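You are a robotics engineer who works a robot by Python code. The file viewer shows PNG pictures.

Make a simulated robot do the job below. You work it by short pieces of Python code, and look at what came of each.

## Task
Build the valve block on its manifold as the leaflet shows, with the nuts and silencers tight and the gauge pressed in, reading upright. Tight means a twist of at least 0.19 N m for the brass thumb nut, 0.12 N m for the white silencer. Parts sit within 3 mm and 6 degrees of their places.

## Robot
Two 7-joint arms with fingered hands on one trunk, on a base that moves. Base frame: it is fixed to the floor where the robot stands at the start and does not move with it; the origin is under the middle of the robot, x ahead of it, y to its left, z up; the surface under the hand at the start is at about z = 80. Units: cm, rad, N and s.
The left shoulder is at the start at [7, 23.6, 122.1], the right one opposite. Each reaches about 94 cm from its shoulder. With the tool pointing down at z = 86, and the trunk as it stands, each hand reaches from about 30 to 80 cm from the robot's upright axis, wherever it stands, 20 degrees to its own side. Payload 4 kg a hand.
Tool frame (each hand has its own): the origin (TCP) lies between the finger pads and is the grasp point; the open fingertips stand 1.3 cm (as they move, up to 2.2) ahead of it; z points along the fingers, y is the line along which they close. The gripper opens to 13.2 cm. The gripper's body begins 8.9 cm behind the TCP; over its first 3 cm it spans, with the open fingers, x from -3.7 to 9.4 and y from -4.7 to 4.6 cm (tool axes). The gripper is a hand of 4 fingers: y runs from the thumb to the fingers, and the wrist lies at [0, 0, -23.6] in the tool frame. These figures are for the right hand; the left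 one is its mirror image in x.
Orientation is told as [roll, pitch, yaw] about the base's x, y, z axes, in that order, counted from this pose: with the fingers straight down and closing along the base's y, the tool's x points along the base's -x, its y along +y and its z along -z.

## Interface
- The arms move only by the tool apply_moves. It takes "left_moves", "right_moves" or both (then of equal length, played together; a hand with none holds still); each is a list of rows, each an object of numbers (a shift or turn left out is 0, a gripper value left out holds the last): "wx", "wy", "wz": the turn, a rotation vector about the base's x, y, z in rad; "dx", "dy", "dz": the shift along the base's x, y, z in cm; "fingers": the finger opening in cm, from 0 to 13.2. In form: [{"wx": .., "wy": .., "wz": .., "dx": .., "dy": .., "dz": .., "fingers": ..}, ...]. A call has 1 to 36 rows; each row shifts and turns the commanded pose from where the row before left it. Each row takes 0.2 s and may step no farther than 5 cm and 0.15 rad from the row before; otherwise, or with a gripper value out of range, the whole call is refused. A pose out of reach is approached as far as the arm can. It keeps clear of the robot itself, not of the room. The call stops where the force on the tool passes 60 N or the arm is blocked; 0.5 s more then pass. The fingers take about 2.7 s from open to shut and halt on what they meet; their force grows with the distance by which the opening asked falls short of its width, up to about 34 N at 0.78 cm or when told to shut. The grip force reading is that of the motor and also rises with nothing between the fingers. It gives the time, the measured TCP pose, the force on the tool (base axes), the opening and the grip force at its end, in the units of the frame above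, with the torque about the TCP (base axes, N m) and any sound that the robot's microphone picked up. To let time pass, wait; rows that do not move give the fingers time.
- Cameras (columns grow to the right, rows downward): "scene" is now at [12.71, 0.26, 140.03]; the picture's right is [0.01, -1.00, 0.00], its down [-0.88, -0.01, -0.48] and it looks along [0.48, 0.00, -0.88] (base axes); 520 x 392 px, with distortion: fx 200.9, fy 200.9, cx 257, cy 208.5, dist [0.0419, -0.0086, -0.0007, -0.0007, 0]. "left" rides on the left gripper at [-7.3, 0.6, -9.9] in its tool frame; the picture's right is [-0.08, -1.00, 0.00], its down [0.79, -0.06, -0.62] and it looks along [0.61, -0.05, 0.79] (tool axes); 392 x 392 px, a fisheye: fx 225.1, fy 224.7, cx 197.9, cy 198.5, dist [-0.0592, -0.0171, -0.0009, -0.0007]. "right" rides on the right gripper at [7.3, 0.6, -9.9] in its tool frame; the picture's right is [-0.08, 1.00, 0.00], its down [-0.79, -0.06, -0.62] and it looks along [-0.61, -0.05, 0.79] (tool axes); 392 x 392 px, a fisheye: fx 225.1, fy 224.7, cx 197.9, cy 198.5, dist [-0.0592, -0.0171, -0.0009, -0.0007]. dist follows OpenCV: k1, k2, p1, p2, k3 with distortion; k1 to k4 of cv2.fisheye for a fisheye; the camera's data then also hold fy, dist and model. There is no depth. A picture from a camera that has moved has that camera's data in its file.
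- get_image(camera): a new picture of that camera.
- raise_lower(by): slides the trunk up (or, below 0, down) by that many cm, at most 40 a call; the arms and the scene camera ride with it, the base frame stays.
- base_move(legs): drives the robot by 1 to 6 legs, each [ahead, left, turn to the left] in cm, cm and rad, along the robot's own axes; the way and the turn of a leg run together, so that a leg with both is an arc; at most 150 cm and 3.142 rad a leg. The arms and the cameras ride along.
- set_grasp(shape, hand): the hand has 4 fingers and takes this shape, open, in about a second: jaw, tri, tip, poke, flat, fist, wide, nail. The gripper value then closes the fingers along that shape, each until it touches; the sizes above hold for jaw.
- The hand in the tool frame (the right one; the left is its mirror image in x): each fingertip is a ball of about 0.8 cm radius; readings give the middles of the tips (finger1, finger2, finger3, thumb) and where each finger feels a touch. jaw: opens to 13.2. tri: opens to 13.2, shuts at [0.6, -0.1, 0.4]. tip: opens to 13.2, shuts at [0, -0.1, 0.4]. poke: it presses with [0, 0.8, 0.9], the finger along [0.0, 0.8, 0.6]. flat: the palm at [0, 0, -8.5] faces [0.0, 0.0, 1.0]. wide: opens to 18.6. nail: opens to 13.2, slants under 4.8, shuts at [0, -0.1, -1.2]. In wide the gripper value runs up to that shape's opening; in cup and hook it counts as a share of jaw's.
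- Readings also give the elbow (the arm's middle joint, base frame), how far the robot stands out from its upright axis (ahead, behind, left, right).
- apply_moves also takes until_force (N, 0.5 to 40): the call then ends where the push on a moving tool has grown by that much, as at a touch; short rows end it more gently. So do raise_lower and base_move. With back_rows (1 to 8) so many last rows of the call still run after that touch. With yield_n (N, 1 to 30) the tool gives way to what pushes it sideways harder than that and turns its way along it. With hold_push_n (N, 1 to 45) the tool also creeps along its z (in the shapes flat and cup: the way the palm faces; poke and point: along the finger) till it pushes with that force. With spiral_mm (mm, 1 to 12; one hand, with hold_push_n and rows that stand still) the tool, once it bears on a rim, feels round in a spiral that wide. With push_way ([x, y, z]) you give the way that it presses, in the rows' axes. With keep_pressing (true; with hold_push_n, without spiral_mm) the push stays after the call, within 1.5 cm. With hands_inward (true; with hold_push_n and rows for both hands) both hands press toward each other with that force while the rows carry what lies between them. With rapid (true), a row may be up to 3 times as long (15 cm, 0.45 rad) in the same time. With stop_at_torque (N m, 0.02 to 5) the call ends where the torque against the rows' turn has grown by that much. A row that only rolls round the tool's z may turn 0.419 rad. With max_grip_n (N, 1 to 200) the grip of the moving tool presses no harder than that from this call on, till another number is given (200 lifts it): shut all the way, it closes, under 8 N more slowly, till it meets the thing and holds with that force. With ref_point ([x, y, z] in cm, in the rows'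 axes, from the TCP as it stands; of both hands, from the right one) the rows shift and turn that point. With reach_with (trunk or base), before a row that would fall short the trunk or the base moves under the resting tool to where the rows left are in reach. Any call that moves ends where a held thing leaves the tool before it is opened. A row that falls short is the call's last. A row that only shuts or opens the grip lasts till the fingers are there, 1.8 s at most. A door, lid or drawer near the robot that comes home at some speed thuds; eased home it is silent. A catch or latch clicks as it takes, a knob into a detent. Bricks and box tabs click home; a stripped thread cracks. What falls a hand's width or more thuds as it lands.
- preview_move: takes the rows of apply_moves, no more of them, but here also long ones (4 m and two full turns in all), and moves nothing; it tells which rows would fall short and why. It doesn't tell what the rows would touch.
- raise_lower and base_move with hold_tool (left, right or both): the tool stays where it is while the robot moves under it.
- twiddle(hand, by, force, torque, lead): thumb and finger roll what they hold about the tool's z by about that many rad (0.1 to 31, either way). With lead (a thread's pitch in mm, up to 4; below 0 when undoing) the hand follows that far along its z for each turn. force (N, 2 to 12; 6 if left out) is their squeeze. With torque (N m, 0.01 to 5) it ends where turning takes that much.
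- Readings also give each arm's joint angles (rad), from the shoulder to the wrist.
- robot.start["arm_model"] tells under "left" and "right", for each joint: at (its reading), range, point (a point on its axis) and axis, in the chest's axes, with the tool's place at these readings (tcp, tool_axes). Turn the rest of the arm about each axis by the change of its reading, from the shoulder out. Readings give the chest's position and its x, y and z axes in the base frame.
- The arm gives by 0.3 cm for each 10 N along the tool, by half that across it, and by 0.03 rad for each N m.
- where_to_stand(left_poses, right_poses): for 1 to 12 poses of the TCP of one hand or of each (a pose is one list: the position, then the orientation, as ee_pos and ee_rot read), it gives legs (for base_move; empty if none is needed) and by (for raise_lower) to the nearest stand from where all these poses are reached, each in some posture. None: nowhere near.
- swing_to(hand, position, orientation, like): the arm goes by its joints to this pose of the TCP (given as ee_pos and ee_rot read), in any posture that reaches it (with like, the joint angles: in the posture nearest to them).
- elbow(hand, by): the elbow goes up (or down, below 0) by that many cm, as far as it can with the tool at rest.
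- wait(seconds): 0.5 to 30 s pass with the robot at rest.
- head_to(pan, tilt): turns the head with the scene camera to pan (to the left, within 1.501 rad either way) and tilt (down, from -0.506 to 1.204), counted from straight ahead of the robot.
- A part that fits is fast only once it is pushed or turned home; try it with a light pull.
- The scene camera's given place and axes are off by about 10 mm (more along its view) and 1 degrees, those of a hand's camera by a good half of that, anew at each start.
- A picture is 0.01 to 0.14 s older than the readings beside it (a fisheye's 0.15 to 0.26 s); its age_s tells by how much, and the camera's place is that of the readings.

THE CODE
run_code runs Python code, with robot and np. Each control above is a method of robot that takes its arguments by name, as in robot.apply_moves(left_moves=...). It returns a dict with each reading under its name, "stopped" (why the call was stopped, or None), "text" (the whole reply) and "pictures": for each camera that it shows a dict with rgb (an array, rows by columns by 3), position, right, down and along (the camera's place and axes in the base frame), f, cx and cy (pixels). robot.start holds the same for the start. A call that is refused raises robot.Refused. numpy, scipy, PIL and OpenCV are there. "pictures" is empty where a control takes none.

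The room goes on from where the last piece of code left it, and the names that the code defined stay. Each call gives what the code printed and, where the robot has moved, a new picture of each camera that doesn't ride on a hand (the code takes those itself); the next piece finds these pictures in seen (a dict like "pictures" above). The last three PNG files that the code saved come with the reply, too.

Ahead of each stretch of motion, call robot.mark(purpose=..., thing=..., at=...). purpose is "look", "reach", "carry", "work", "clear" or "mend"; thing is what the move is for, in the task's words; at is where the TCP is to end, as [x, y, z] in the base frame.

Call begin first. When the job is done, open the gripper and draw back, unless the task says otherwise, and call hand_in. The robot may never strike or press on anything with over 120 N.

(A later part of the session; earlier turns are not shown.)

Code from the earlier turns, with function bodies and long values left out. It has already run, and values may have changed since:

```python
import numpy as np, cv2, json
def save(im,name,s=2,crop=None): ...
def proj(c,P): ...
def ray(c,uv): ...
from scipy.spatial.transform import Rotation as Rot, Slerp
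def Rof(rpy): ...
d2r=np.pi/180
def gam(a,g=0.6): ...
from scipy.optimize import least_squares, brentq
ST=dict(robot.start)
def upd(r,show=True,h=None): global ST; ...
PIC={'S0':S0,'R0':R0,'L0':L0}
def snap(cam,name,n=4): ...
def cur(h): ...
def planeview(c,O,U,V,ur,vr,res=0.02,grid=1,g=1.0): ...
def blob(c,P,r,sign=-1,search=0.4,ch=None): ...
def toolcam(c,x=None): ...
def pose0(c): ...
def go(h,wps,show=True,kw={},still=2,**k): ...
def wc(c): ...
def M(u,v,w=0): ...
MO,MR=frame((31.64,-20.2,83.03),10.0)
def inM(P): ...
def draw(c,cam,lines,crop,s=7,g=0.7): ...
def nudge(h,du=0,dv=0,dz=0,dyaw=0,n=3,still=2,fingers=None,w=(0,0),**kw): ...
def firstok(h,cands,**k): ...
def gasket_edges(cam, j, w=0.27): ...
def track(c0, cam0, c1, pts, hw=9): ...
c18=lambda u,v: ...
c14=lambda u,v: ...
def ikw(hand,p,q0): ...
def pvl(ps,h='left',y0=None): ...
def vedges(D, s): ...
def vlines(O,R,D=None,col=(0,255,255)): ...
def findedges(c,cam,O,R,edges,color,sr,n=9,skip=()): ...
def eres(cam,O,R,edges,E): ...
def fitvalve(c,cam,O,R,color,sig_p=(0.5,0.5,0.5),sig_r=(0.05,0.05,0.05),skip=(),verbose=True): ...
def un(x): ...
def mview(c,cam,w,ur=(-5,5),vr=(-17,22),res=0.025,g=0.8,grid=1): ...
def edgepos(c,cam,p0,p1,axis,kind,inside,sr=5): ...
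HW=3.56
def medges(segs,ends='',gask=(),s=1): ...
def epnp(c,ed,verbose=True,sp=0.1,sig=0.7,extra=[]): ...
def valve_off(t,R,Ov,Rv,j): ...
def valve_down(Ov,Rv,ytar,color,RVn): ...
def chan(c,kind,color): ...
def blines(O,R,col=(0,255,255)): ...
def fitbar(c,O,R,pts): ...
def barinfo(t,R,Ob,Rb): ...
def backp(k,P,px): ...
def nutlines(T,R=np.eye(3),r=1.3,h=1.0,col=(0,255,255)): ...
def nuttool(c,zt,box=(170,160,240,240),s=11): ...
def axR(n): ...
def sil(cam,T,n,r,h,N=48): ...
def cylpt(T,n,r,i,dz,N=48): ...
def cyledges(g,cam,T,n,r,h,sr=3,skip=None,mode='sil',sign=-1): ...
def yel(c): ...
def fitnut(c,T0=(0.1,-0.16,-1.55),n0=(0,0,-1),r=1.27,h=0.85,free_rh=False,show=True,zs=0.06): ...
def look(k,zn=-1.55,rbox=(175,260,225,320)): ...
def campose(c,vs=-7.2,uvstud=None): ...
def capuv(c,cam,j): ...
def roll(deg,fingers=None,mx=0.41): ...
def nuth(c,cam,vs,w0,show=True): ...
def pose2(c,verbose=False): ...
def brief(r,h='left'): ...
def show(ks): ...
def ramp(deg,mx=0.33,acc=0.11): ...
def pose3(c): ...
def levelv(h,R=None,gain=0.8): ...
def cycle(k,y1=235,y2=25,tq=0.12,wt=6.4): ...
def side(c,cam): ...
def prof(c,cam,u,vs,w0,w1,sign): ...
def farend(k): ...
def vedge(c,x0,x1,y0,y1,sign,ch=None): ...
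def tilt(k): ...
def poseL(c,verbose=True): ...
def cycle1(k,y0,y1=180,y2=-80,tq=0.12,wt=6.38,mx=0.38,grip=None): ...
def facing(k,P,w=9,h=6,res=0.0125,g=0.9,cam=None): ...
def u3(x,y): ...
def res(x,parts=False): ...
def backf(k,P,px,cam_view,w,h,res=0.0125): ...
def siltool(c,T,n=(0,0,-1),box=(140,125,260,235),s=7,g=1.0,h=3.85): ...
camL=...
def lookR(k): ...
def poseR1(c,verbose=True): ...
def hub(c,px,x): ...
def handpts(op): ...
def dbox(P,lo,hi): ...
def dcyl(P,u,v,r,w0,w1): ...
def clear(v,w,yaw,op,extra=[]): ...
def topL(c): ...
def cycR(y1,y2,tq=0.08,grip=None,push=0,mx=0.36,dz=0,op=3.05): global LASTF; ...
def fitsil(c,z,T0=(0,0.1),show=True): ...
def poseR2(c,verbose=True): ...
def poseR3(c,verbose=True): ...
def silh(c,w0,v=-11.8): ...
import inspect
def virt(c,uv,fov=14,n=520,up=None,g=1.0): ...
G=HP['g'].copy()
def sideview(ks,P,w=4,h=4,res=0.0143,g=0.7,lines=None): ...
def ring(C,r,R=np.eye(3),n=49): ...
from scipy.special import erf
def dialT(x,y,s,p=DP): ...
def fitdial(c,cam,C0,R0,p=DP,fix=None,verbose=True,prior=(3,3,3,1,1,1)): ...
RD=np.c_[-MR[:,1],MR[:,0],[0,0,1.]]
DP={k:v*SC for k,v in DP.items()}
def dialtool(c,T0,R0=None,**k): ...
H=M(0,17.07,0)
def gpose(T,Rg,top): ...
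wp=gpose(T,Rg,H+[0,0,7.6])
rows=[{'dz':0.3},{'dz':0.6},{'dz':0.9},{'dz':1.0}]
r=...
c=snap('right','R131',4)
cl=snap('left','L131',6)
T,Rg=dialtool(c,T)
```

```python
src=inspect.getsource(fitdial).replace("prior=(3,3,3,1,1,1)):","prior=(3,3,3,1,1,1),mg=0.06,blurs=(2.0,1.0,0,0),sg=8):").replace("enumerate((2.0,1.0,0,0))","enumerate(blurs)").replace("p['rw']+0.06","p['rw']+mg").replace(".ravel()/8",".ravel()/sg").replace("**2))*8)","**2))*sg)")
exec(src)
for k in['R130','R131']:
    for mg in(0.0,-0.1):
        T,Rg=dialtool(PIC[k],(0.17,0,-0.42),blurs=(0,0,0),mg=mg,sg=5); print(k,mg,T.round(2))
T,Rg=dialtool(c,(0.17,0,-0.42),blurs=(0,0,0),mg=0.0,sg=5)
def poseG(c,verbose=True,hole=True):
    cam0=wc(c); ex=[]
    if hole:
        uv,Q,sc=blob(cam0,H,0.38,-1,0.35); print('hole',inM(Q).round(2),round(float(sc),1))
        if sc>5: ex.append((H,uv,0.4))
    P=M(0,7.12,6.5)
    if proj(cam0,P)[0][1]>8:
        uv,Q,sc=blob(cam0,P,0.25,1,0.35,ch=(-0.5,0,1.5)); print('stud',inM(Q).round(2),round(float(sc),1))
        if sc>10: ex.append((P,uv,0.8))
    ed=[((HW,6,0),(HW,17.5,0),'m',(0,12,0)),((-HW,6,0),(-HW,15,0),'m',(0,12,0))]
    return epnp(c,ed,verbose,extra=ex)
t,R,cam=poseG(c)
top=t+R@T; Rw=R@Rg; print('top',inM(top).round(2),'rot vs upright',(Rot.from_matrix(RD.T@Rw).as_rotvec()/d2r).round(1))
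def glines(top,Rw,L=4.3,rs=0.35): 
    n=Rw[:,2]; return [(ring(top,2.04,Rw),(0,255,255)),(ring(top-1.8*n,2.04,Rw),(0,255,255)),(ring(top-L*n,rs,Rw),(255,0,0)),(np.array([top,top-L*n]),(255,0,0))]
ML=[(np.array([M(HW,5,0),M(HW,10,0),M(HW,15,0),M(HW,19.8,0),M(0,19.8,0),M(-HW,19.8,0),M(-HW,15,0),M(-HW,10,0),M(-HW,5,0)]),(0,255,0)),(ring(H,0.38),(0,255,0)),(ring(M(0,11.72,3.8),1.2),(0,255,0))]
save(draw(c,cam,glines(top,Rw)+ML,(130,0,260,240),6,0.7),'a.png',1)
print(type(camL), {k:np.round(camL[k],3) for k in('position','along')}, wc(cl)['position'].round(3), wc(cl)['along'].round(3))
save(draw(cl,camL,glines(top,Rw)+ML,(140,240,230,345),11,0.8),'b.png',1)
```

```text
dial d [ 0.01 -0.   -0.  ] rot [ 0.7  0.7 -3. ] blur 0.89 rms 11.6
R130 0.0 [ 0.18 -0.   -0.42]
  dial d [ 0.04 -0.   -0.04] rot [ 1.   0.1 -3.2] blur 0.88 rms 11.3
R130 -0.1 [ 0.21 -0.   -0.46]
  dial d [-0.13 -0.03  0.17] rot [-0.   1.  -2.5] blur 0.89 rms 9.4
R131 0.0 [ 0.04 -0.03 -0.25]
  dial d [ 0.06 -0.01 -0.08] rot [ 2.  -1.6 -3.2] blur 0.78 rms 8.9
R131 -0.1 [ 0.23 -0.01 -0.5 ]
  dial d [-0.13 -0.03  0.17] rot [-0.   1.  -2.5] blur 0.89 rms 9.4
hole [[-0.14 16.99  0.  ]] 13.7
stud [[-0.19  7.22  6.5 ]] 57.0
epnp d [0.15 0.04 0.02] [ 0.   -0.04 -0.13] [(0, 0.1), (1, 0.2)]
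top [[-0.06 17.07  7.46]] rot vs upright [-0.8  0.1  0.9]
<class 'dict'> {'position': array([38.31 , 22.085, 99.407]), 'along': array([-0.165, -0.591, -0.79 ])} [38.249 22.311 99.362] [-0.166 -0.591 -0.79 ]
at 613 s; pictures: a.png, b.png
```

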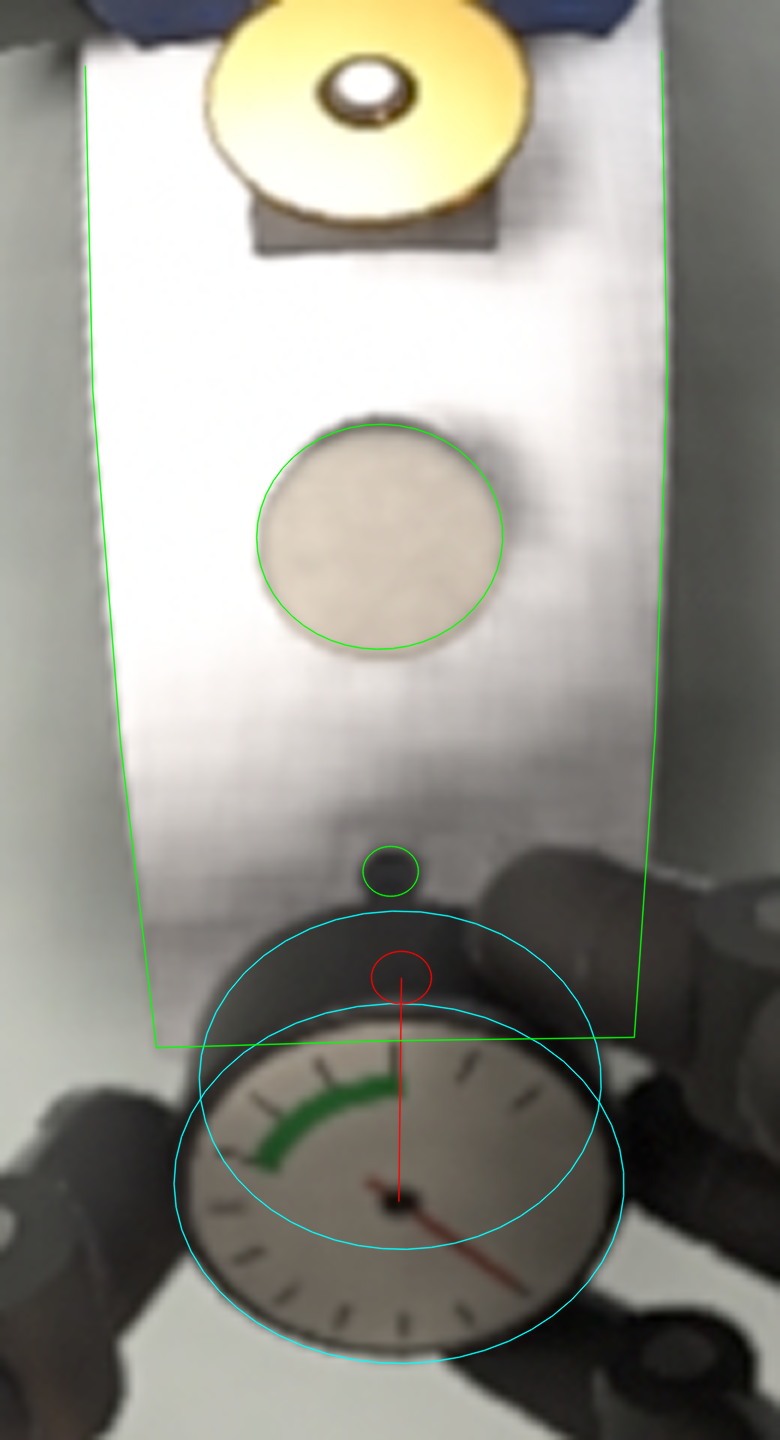

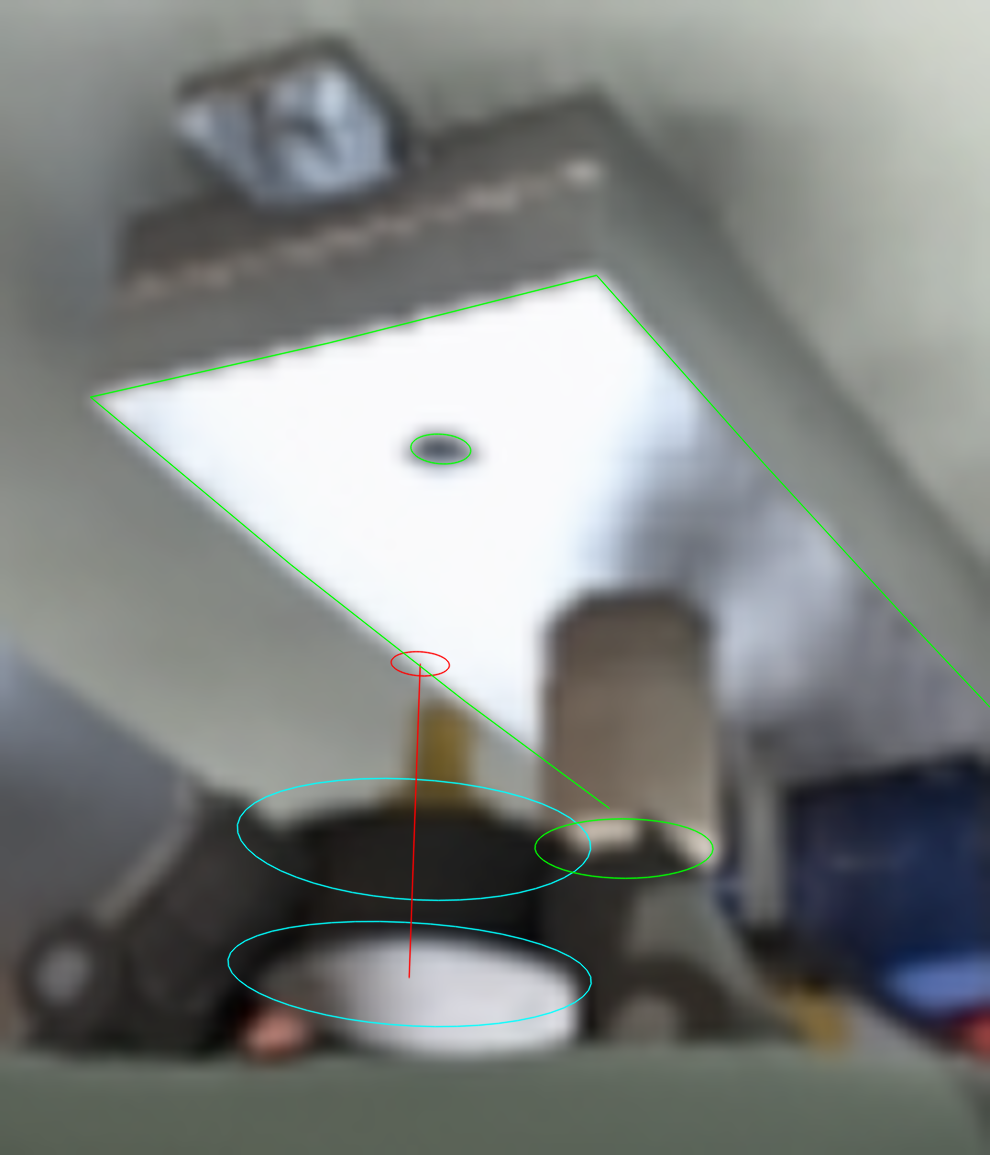

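```python
def fitdial2(c,cam,C0,R0,p=DP,verbose=True,ro=2.035,prior=(3,3,3,1,1,1)):
    img=c['rgb'].astype(float); x=np.zeros(7); x[6]=0.8
    for it in range(3):
        C=C0+x[:3]; R=R0@Rot.from_rotvec(x[3:6]).as_matrix()
        uv=proj(cam,ring(C,2.3,R)); m=np.zeros((392,392),np.uint8); cv2.fillPoly(m,[np.round(uv*16).astype(np.int32)],1,8,4)
        vv,uu=np.nonzero(m); D=ray(cam,np.c_[uu,vv]); Y=img[vv,uu]
        def plane(x,D):
            C=C0+x[:3]; R=R0@Rot.from_rotvec(x[3:6]).as_matrix(); return (cam['position']+D*(((C-cam['position'])@R[:,2])/(D@R[:,2]))[:,None]-C)@R
        Q0=plane(x,D); an=np.arctan2(Q0[:,1],Q0[:,0]); NB=20
        hat=np.stack([np.clip(1-np.abs((an-2*np.pi*k/NB+np.pi)%(2*np.pi)-np.pi)/(2*np.pi/NB),0,1) for k in range(NB)],1)
        poly=np.stack([Q0[:,0]**i*Q0[:,1]**j for i in range(4) for j in range(4-i)],1)
        S=4; oy,ox=(np.mgrid[0:S,0:S]+0.5)/S-0.5; u0,u1,v0,v1=uu.min()-4,uu.max()+5,vv.min()-4,vv.max()+5
        gy,gx=np.mgrid[0:(v1-v0)*3,0:(u1-u0)*3]; Ds=ray(cam,np.c_[(gx.ravel()-1)/3+u0,(gy.ravel()-1)/3+v0])
        def res(x):
            Q=plane(x,Ds); b,g,rd=dialT(Q[:,0],Q[:,1],0.012,p); o=0.5*(1+erf((np.hypot(Q[:,0],Q[:,1])-ro)/0.017))
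            L=cv2.GaussianBlur(np.stack([b,g,rd,o],1).reshape(gy.shape+(4,)),(0,0),3*x[6])[(vv-v0)*3+1,(uu-u0)*3+1]
            b,g,rd,o=L.T; w=1-b-g-rd
            A=np.c_[poly*w[:,None],b-o,g,rd,hat*o[:,None]]; sc=np.percentile(Y[w>0.9],50)*0.03
            return np.r_[(A@np.linalg.lstsq(A,Y,rcond=None)[0]-Y).ravel()/sc,x[:6]/np.array(prior)]
        s=least_squares(res,x,loss='soft_l1',x_scale=[.05,.05,.05,.02,.02,.02,.2],diff_step=None,max_nfev=12); x=s.x
    C=C0+x[:3]; R=R0@Rot.from_rotvec(x[3:6]).as_matrix()
    if verbose: print('  dial d',x[:3].round(3),'rot',(x[3:6]/d2r).round(1),'blur',x[6].round(2),'rms',np.sqrt(np.mean(s.fun**2)).round(2))
    return C,R
RG0=Rof([0,0,100*d2r]).T@RD
import time; t0=time.time()
for k,T0 in[('R127',(0.08,0.03,-0.44)),('R130',(0.18,0,-0.42)),('R131',(0.18,0,-0.42))]:
    C,Rg_=fitdial2(PIC[k],toolcam(PIC[k]),np.array(T0),RG0@Rot.from_rotvec([0,0,-3*d2r*(k!='R127')]).as_matrix()); print(k,C.round(3))
print(time.time()-t0)
for k in['R114','R115','R126','R2']:
    C,Rg_=fitdial2(PIC[k],wc(PIC[k]),G,RD); print(k,inM(C).round(2))
```

```text
dial d [ 0.02   0.004 -0.018] rot [ 0.  -0.7  0.2] blur 0.9 rms 2.18
R127 [ 0.1    0.034 -0.458]
  dial d [-0.    -0.002 -0.008] rot [ 0.7  0.5 -0. ] blur 0.87 rms 2.15
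R130 [ 0.18  -0.002 -0.428]
  dial d [-0.008 -0.013  0.006] rot [ 0.7 -1.6  0.1] blur 0.87 rms 4.85
R131 [ 0.172 -0.013 -0.414]
12.284996509552002
  dial d [-0.05  -0.028  0.089] rot [ 0.4 -0.4 -0.1] blur 0.82 rms 1.42
R114 [[ 15.   -31.04   1.77]]
  dial d [-0.08   0.016  0.032] rot [ 0.3 -0.5 -0.1] blur 0.84 rms 1.54
R115 [[ 14.98 -30.99   1.72]]
  dial d [-0.038  0.118  0.086] rot [ 0.5 -0.7 -0.2] blur 0.85 rms 1.49
R126 [[ 15.03 -30.89   1.77]]
  dial d [-0.176 -0.011  0.156] rot [ 0.4 -0.5  0.1] blur 0.7 rms 1.21
R2 [[ 14.88 -31.     1.84]]
at 613 s; pictures: none, as the robot has not moved
```

```python
def lview(cl,w0=-1.5,w1=9,res=0.012,g=0.8,hw=3.5):
    cam=dict(camL,rgb=cl['rgb']); d=H-cam['position']; d[2]=0; d/=np.linalg.norm(d); U=np.cross(d,[0,0,1])
    a=planeview(cam,H,U,np.array([0,0,-1.]),(-hw,hw),(-w1,-w0),res,0,g).copy(); raw=planeview(cam,H,U,np.array([0,0,-1.]),(-hw,hw),(-w1,-w0),res,0,1.0).astype(float)
    for w in np.arange(np.ceil(w0),w1): 
        y=int((w1-w)/res); cv2.line(a,(0,y),(15,y),(255,0,0),1); cv2.putText(a,'%g'%w,(18,y+4),0,0.45,(255,0,0),1); cv2.drawMarker(a,(int(hw/res),y),(255,0,0),cv2.MARKER_CROSS,9,1)
    return a,raw,U
def stemscan(raw,ws,w1=9,res=0.012,hw=3.5):
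    xs=np.arange(raw.shape[1])*res-hw; out=[]
    for w in ws:
        row=raw[int((w1-w)/res)-4:int((w1-w)/res)+5].mean(0); yb=(row[:,0]+row[:,1])/2-row[:,2]; m=np.abs(xs)<1.1; y=np.clip(yb-np.percentile(yb[m],20),0,None)*m
        lum=row.mean(1); dl=np.gradient(lum); mL=(xs>-0.95)&(xs<0.0); mR=(xs>0.0)&(xs<0.95)
        eL=xs[mL][np.argmin(dl[mL])]; eR=xs[mR][np.argmax(dl[mR])]
        out.append((round(float(w),2),round(float((y**2@xs)/max((y**2).sum(),1e-6)),3),round(float(y.max())),round(float(eL),2),round(float(eR),2),round(float((eL+eR)/2),3)))
    return out
a,raw,U=lview(cl); print('right in picture = (u,v)',(MR.T@U).round(2))
for o in stemscan(raw,[-0.1,0,0.1]+list(np.arange(3.4,5.3,0.2))): print(o)
save(a,'a.png',1)
T=np.array([0.15,-0.01,-0.39]); Rg=RG0@Rot.from_rotvec([0,0,-3*d2r]).as_matrix()@Rot.from_rotvec(np.array([0.5,0.2,0])*d2r).as_matrix()
top=t+R@T; Rw=R@Rg; print('top',inM(top).round(2),'tip',inM(top-3.9*Rw[:,2]).round(2),'lat',((top-3.9*Rw[:,2]-H)@U).round(2),(Rot.from_matrix(RD.T@Rw).as_rotvec()/d2r).round(1))
```

```text
right in picture = (u,v) [-0.86  0.51  0.  ]
(-0.1, -0.017, 8, -0.33, 0.36, 0.016)
(0.0, -0.016, 11, -0.34, 0.35, 0.004)
(0.1, -0.007, 12, -0.49, 0.35, -0.068)
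(3.4, 0.643, 14, -0.08, 0.52, 0.22)
(3.6, 0.321, 15, -0.34, 0.2, -0.074)
(3.8, -0.133, 31, -0.61, 0.15, -0.23)
(4.0, -0.211, 46, -0.75, 0.15, -0.302)
(4.2, -0.226, 53, -0.62, 0.15, -0.236)
(4.4, -0.226, 51, -0.51, 0.14, -0.188)
(4.6, -0.222, 48, -0.51, 0.14, -0.188)
(4.8, -0.208, 41, -0.52, 0.24, -0.14)
(5.0, -0.186, 28, -0.66, 0.5, -0.08)
(5.2, -0.139, 12, -0.79, 0.48, -0.152)
top [[-0.07 16.96  7.6 ]] tip [[-0.09 16.91  3.7 ]] lat -0.01 [-0.3 -0.8  0.4]
at 613 s; pictures: a.png
```

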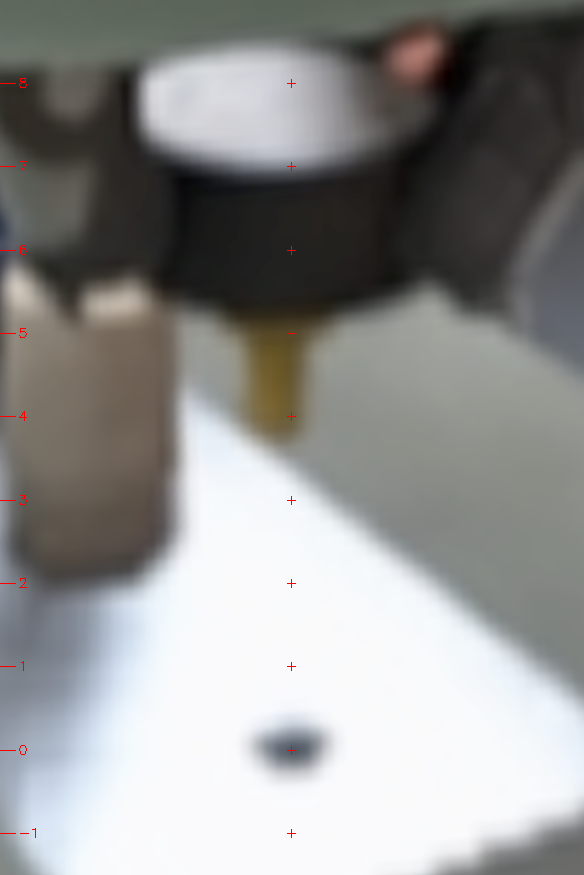

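```python
r=nudge('right',du=-0.03,dv=0.16,dz=-3.1,dyaw=-0.3,n=5,still=3,w=(1.0,0),until_force=4)
c=snap('right','R132',4); cl=snap('left','L132',6)
Tn,Rgn=fitdial2(c,toolcam(c),T,Rg); print(Tn.round(2),(Rot.from_matrix(RG0.T@Rgn).as_rotvec()/d2r).round(1))
t,R,cam=poseG(c,hole=False); top=t+R@T; Rw=R@Rg
print('top',inM(top).round(2),'tip',inM(top-3.9*Rw[:,2]).round(2),'lat',((top-3.9*Rw[:,2]-H)@U).round(2),(Rot.from_matrix(RD.T@Rw).as_rotvec()/d2r).round(1))
a,raw,U=lview(cl,-1.5,6,0.008)
for o in stemscan(raw,[-0.1,0,0.1]+list(np.arange(0.5,2.3,0.2)),6,0.008): print(o)
save(a,'a.png',1); save(draw(c,cam,glines(top,Rw,3.9)+ML,(120,0,270,240),5,0.7),'b.png',1)
```

```text
t 614.9 stopped: None
  right [28.22, -3.22, 87.12] [  0.74   0.34 102.67] F [-0.3, 0.0, 0.3] T [0.0, 0.02, -0.02] op 2.71 gf 12.4 q [ 1.79 -0.25 -1.83  1.86 -1.22  0.12  0.18]
  * left_mean force [0.28, -0.04, 0.03]
  * right_mean force [-0.15, -0.28, -0.85]
  * right_touch [[1.79, 1.19, 0.54], [0.14, 2.01, 0.37], [-1.76, 0.62, 0.6], [0.15, -2.25, 0.4]]
  * right joints allow a turn about the tool's z of [2.793, -2.443]
  dial d [ 0.027 -0.028 -0.028] rot [-0.1 -1.3 -0.1] blur 0.86 rms 4.11
[ 0.18 -0.04 -0.42] [ 0.3 -1.1 -3.1]
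epnp d [ 0.15  0.01 -0.03] [ 0.01 -0.01 -0.09] [(0, -0.0), (1, 0.1)]
top [[-0.12 17.2   4.44]] tip [[-0.14 17.19  0.54]] lat 0.18 [-0.2 -0.2 -0.2]
(-0.1, 0.055, 7, -0.34, 0.22, -0.06)
(0.0, 0.027, 10, -0.48, 0.22, -0.132)
(0.1, 0.036, 11, -0.49, 0.22, -0.136)
(0.5, 0.106, 8, -0.22, 0.2, -0.012)
(0.7, 0.032, 4, -0.36, 0.32, -0.02)
(0.9, 0.05, 8, -0.37, 0.32, -0.028)
(1.1, 0.03, 11, -0.38, 0.31, -0.036)
(1.3, 0.05, 12, -0.39, 0.29, -0.048)
(1.5, 0.096, 11, -0.4, 0.41, 0.008)
(1.7, 0.194, 10, -0.4, 0.41, 0.004)
(1.9, 0.287, 5, -0.82, 0.93, 0.056)
(2.1, 0.395, 3, -0.93, 0.95, 0.008)
at 615 s; pictures: scene, a.png, b.png
```

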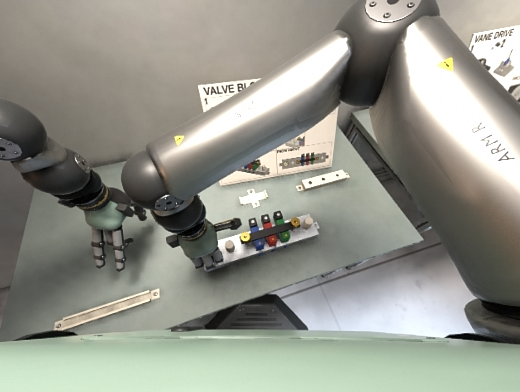

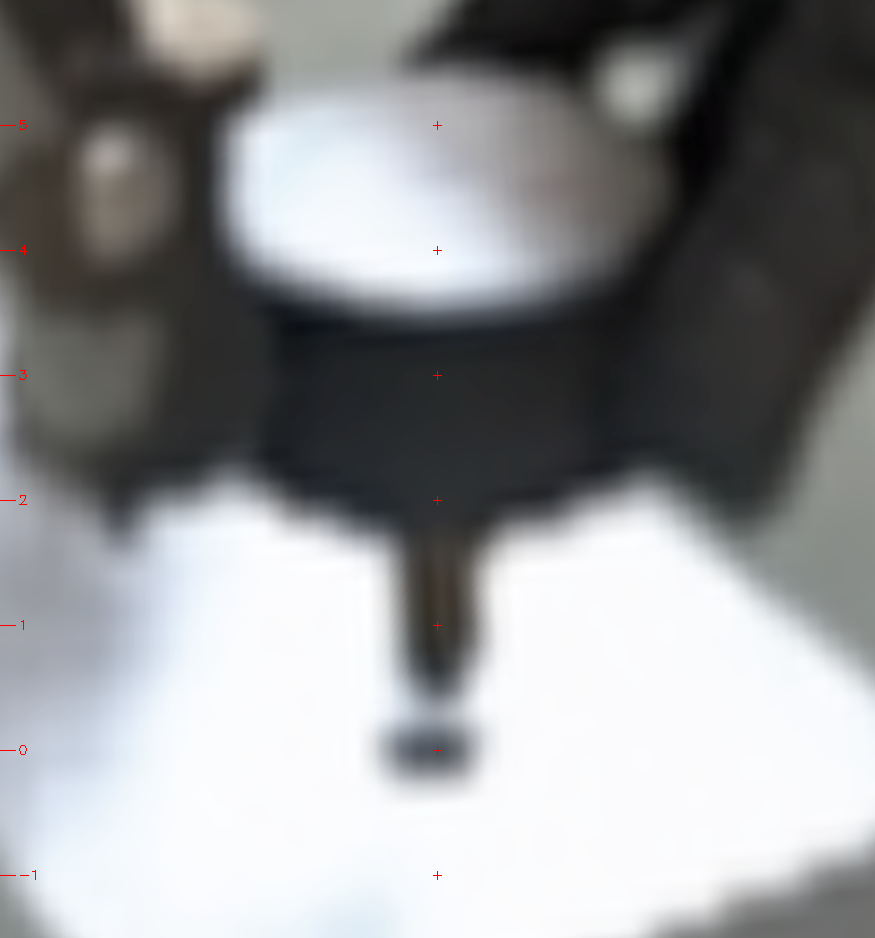

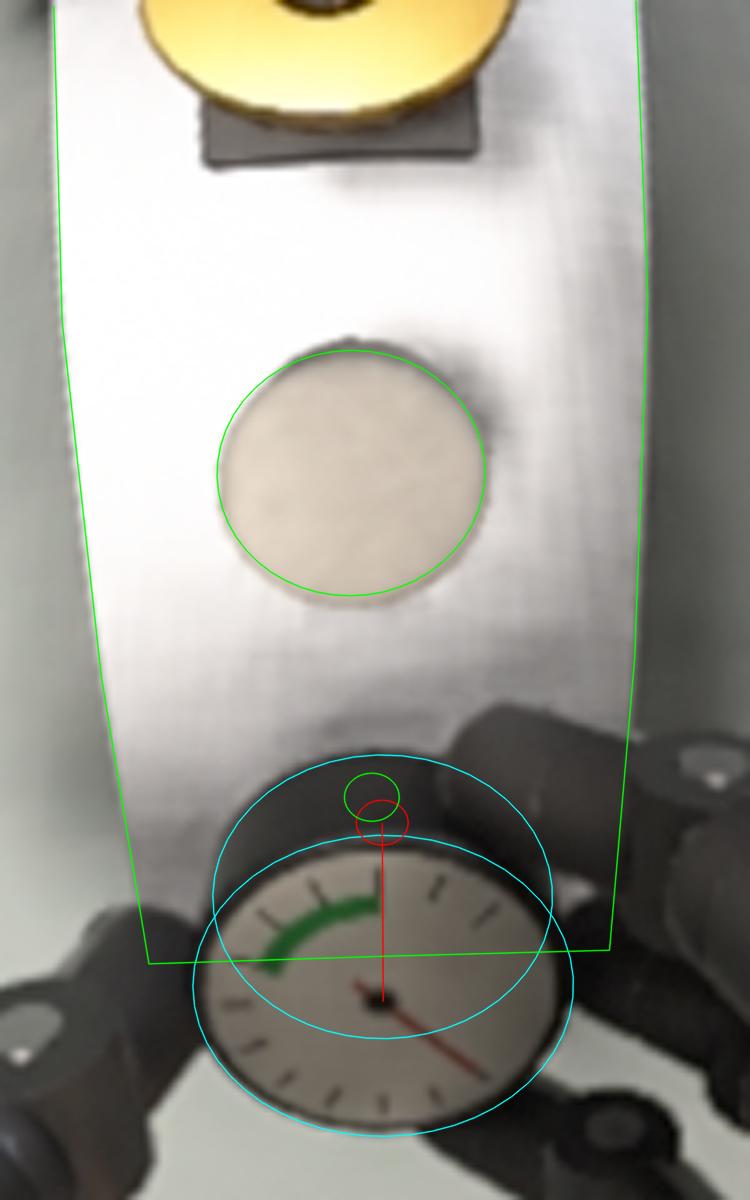

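```python
d=MR@np.array([0.07,0,0])
rows=[dict(dx=float(d[0]),dy=float(d[1]),dz=-0.2)]+[{'dz':-0.2}]*7+[{'dx':0.0}]*2
r=upd(robot.apply_moves(right_moves=rows,until_force=4),True,'right')
def gstate(name,show=True):
    global T,Rg,c,cl
    c=snap('right','R'+name,4); cl=snap('left','L'+name,6)
    T,Rg=fitdial2(c,toolcam(c),T,Rg,verbose=False); t,R,cam=poseG(c,False,hole=False); top=t+R@T; Rw=R@Rg
    print('in tool',T.round(2),'top',inM(top).round(2),'tip',inM(top-3.9*Rw[:,2]).round(2),'rot',(Rot.from_matrix(RD.T@Rw).as_rotvec()/d2r).round(1))
    a,raw,U=lview(cl,-1.5,6,0.008); save(a,'a.png',1); return top,Rw,cam
top,Rw,cam=gstate('133')
```

```text
t 616.3 stopped: stopped in row 4 (right hand): the force on the tool changed by as much as was asked; the commanded pose now lies on the row's line, as far along as the tool got
  right [28.39, -3.1, 86.69] [  0.74   0.34 102.67] F [-1.0, 0.2, -1.6] T [0.04, 0.0, 0.01] op 2.61 gf 15.7 q [ 1.78 -0.26 -1.84  1.85 -1.21  0.12  0.17]
  * right_touch [[1.77, 1.22, 0.42], [0.09, 2.02, 0.38], [-1.78, 0.65, 0.63], [0.07, -2.04, 0.45]]
  * right joints allow a turn about the tool's z of [2.793, -2.443]
  * stopped in row 4 (right hand) the force on the tool changed by as much as was asked; the commanded pose now lies on the row's line, as far along as the tool got
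in tool [ 0.18 -0.   -0.43] top [[ 0.04 17.24  3.93]] tip [[1.000e-02 1.714e+01 4.000e-02]] rot [-0.5 -1.6 -0.1]
at 616 s; pictures: scene, a.png
```

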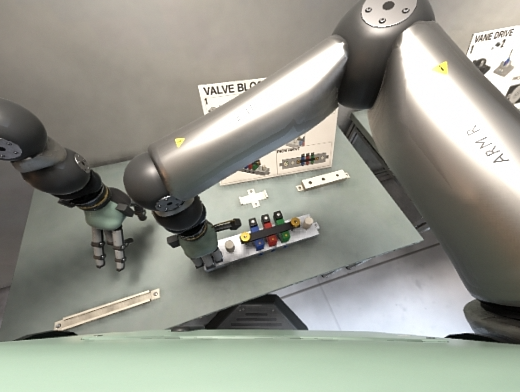

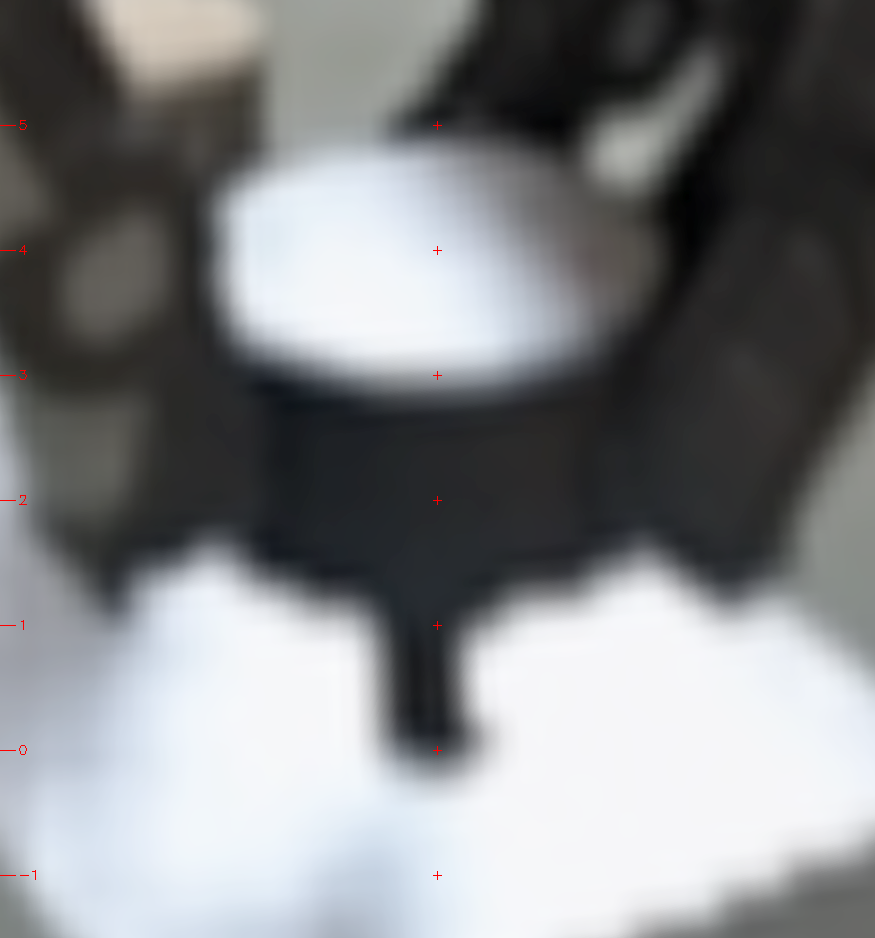

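```python
robot.mark(purpose='work',thing='gauge',at=[float(x) for x in gpose(T,Rg,H+[0,0,2.7])[:3]])
d=MR@np.array([-0.07,0.0,0])
rows=[dict(dx=float(d[0]),dy=float(d[1]))]+[{'dx':0.0}]*5
r=upd(robot.apply_moves(right_moves=rows,hold_push_n=7),True,'right')
print('F in M',(MR.T@np.array(r.get('right_mean force',r['right_wrist_force']))).round(2))
top,Rw,cam=gstate('134')
```

```text
t 617.8 stopped: None
  right [28.37, -3.16, 85.27] [  0.74   0.34 102.67] F [-1.2, -0.4, 1.3] T [0.01, -0.04, 0.02] op 2.77 gf 12.5 q [ 1.76 -0.27 -1.86  1.84 -1.2   0.09  0.17]
  * left_mean force [0.21, 0.12, -0.07]
  * right_mean force [0.03, 0.58, -0.3]
  * right_touch [[1.79, 1.21, 0.51], [0.11, 1.95, 0.46], [-1.82, 0.64, 0.59], [0.11, -2.17, 0.29]]
  * right joints allow a turn about the tool's z of [2.793, -2.269]
F in M [ 0.13  0.57 -0.3 ]
in tool [ 0.17 -0.02 -0.43] top [[ 0.03 17.2   2.88]] tip [[ 0.02 17.1  -1.02]] rot [-0.2 -1.4 -0.3]
at 618 s; pictures: scene, a.png
```

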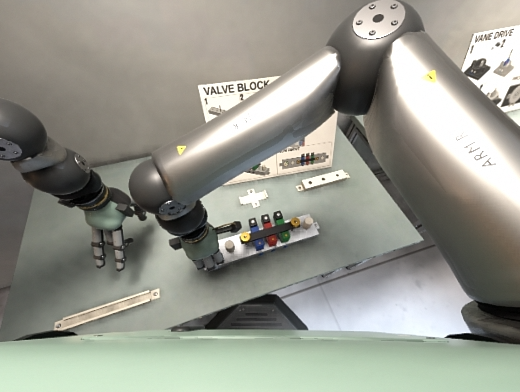

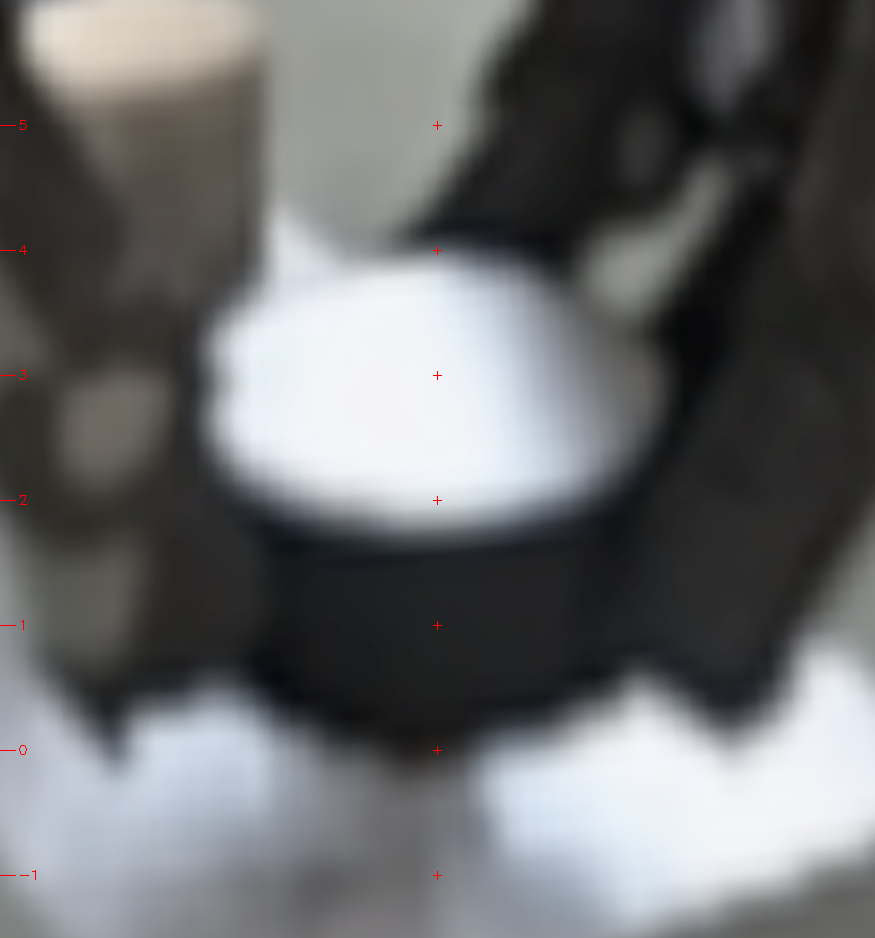

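```python
print(c['position'],c['tcp'],pose0(c)[0])
r=upd(robot.apply_moves(right_moves=[{'dx':0.0}]*9,hold_push_n=15),True,'right')
print([l for l in r['text'].split('\n') if not l.startswith('left')][-12:])
top,Rw,cam=gstate('135')
```

```text
[ 29.46 -10.28  95.28] [28.37 -3.16 85.27] [28.35134199 -3.13764952 85.29865046]
t 619.7 stopped: None
  right [28.35, -3.2, 85.17] [  0.63   0.34 102.67] F [-0.3, -0.8, 14.4] T [-0.03, -0.04, -0.02] op 2.82 gf 17.7 q [ 1.75 -0.27 -1.87  1.84 -1.2   0.09  0.16]
  * left_mean force [-0.07, 0.04, 0.18]
  * right_mean force [-0.42, -1.15, 12.6]
  * right_touch [[1.75, 1.27, 0.53], [0.15, 2.01, 0.32], [-1.74, 0.52, 0.59], [0.1, -2.13, 0.29]]
  * right joints allow a turn about the tool's z of [2.793, -2.269]
  * heard snap
['right_fingertips: [[2.28, 1.36, 0.46], [-0.05, 2.55, 0.42], [-2.32, 0.78, 0.59], [0.0, -2.87, 0.25]]', 'right_touch: [[1.75, 1.27, 0.53], [0.15, 2.01, 0.32], [-1.74, 0.52, 0.59], [0.1, -2.13, 0.29]]', 'right_joint angles: [1.754, -0.269, -1.868, 1.838, -1.197, 0.091, 0.164]', 'right_elbow: [33.76, -28.82, 126.78]', "right joints allow a turn about the tool's z of: [2.793, -2.269]", 'trunk travel left (down, up): [-69.7, 24.3]', 'robot x, y, heading: [-3.06, -12.42, -0.138]', 'stands out: [47.3, 28.8, 62.9, 30.4]', 'chest position: [-3.29, -11.86, 121.76]', 'chest axes: [[0.9903, -0.1389, -0.002], [0.1389, 0.9903, -0.0016], [0.0022, 0.0013, 1.0]]', 'head pan, tilt: [0.005, 1.063]', 'heard: snap']
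in tool [ 0.2  -0.   -0.59] top [[-0.   17.19  2.68]] tip [[-0.02 17.14 -1.22]] rot [-0.3 -0.7 -0.3]
at 620 s; pictures: scene, a.png
```

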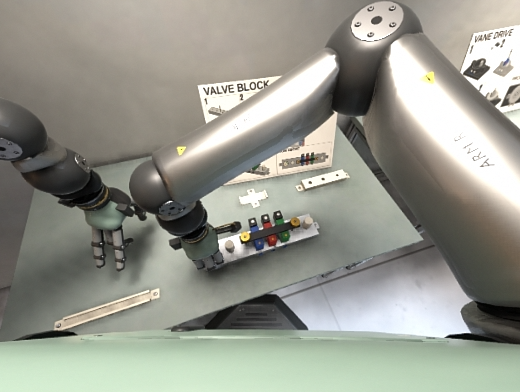

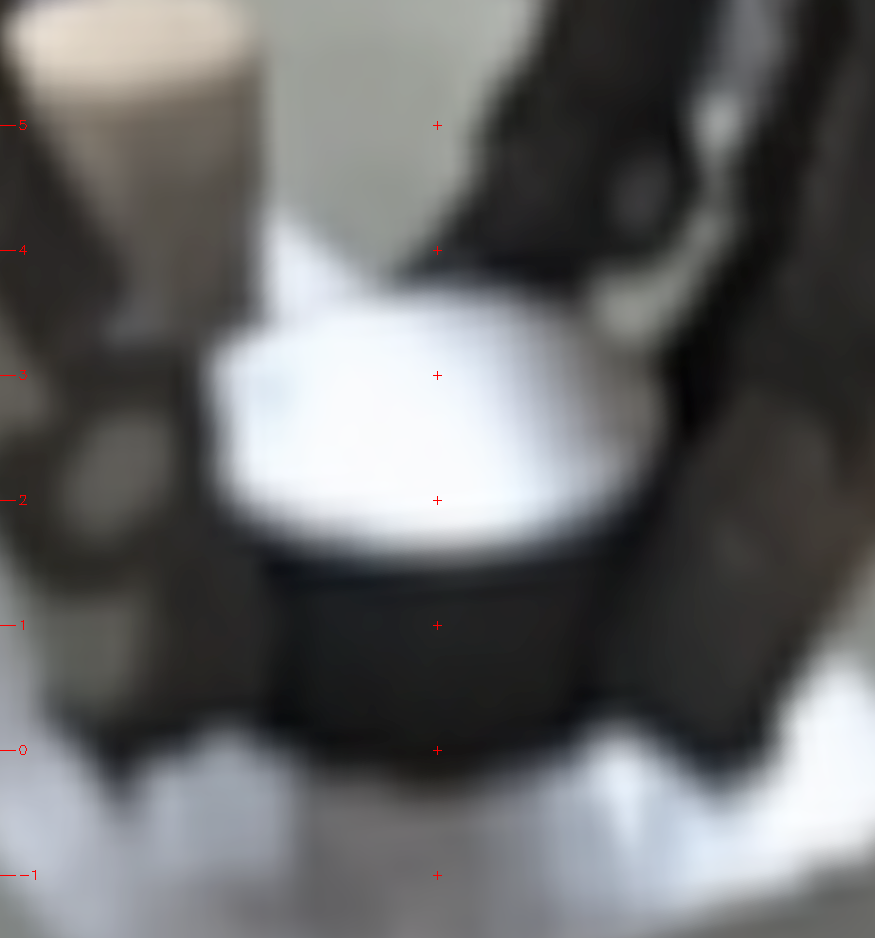

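```python
r=upd(robot.apply_moves(right_moves=[{'dz':0.25},{'dz':0.25}]+[{'dx':0.0}]*3),False); brief(r,'right'); print(ST['right_ee_pos'])
for k in range(3):
    if r['right_mean force'][2]<-3.5: break
    dz=float(np.clip((r['right_mean force'][2]+5)*0.035,0.1,0.3))
    r=upd(robot.apply_moves(right_moves=[{'dz':dz}]+[{'dx':0.0}]*3),False); brief(r,'right'); print(ST['right_ee_pos'])
top,Rw,cam=gstate('136')
```

```text
t 620.8 stop  yaw 102.7 F [-0.44, -0.47, 2.98] T [0.04, 0.0, -0.01] op 2.81 gf 18.6 []
[28.39, -3.24, 85.25]
   t 621.7 stop  yaw 102.7 F [0.66, 2.47, -3.28] T [0.03, -0.03, -0.04] op 2.81 gf 18.0 []
[28.38, -3.26, 85.28]
   t 622.6 stop  yaw 102.7 F [0.72, 2.66, -2.98] T [0.0, -0.01, 0.0] op 2.81 gf 18.1 []
[28.38, -3.26, 85.28]
   t 623.5 stop  yaw 102.7 F [0.89, 3.21, -6.06] T [0.07, 0.03, -0.02] op 2.81 gf 17.4 []
[28.38, -3.26, 85.3]
in tool [ 0.17 -0.01 -0.47] top [[-0.   17.2   2.67]] tip [[-0.03 17.15 -1.23]] rot [-0.4 -0.7 -0.3]
at 624 s; pictures: scene, a.png
```

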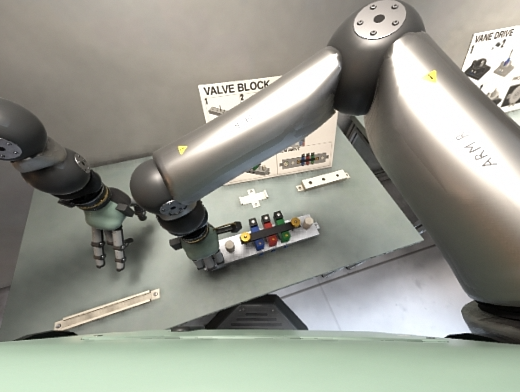

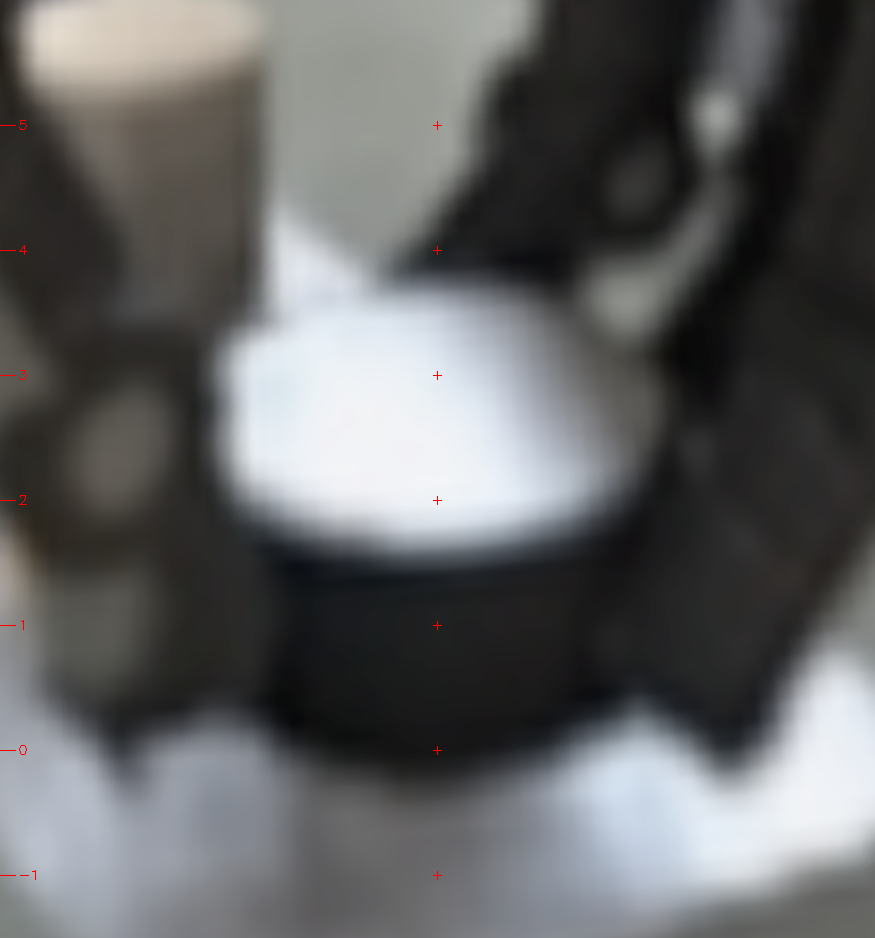

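```python
p1=M(0,16.2,9.5)
robot.mark(purpose='clear',thing='gauge',at=[float(x) for x in p1])
r=upd(robot.apply_moves(right_moves=[{'dz':-0.15,'fingers':6.2},{'fingers':6.2},{'fingers':6.2},{'fingers':6.2}]),False); brief(r,'right'); print(ST['right_fingertips'],r.get('right_touch'))
if not r.get('right_touch') or all(x is None for x in r['right_touch']):
    r=go('right',[[*M(0,17.0,5.5),102.7],[*p1,102]],fingers=6.2,y0=102.7,still=3,vmax=2.5)
c=snap('right','R137',5); cl=snap('left','L137',6)
t,R,cam=poseG(c,True,hole=False); C,Rw=fitdial2(c,cam,H+[0,0,2.68],RD); print(inM(C).round(2))
save(gam(c['rgb'],0.9),'a.png',3); a,raw,U=lview(cl,-1.5,6,0.008); save(a,'b.png',1)
```

```text
t 624.8 stop  yaw 102.7 F [-0.82, 1.95, -0.98] T [-0.02, 0.0, 0.01] op 6.08 gf 0.0 []
[[2.19, 3.69, 0.49], [0.0, 4.12, 0.49], [-2.26, 3.12, 0.48], [0.06, -4.22, 0.33]] None
t 626.5 stopped: None
  right [28.61, -4.1, 92.78] [-6.0000e-02 -2.3000e-01  1.0227e+02] F [-1.0, 0.3, 1.1] T [-0.02, -0.02, -0.01] op 6.27 gf 0.0 q [ 1.92 -0.19 -1.75  1.94 -1.22  0.23  0.22]
  * left_mean force [-0.12, 0.27, 0.27]
  * right_mean force [-0.36, -0.2, 0.12]
  * right joints allow a turn about the tool's z of [2.793, -3.316]
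stud [[-0.13  7.18  6.5 ]] 27.9
epnp d [ 0.11 -0.04 -0.05] [-0.   -0.   -0.05] [(0, 0.1), (1, 0.0)]
  dial d [-0.01  -0.053  0.092] rot [ 0.3 -1.2 -0.6] blur 0.85 rms 1.87
[[-0.02 17.02  2.77]]
at 626 s; pictures: scene, a.png, b.png
```

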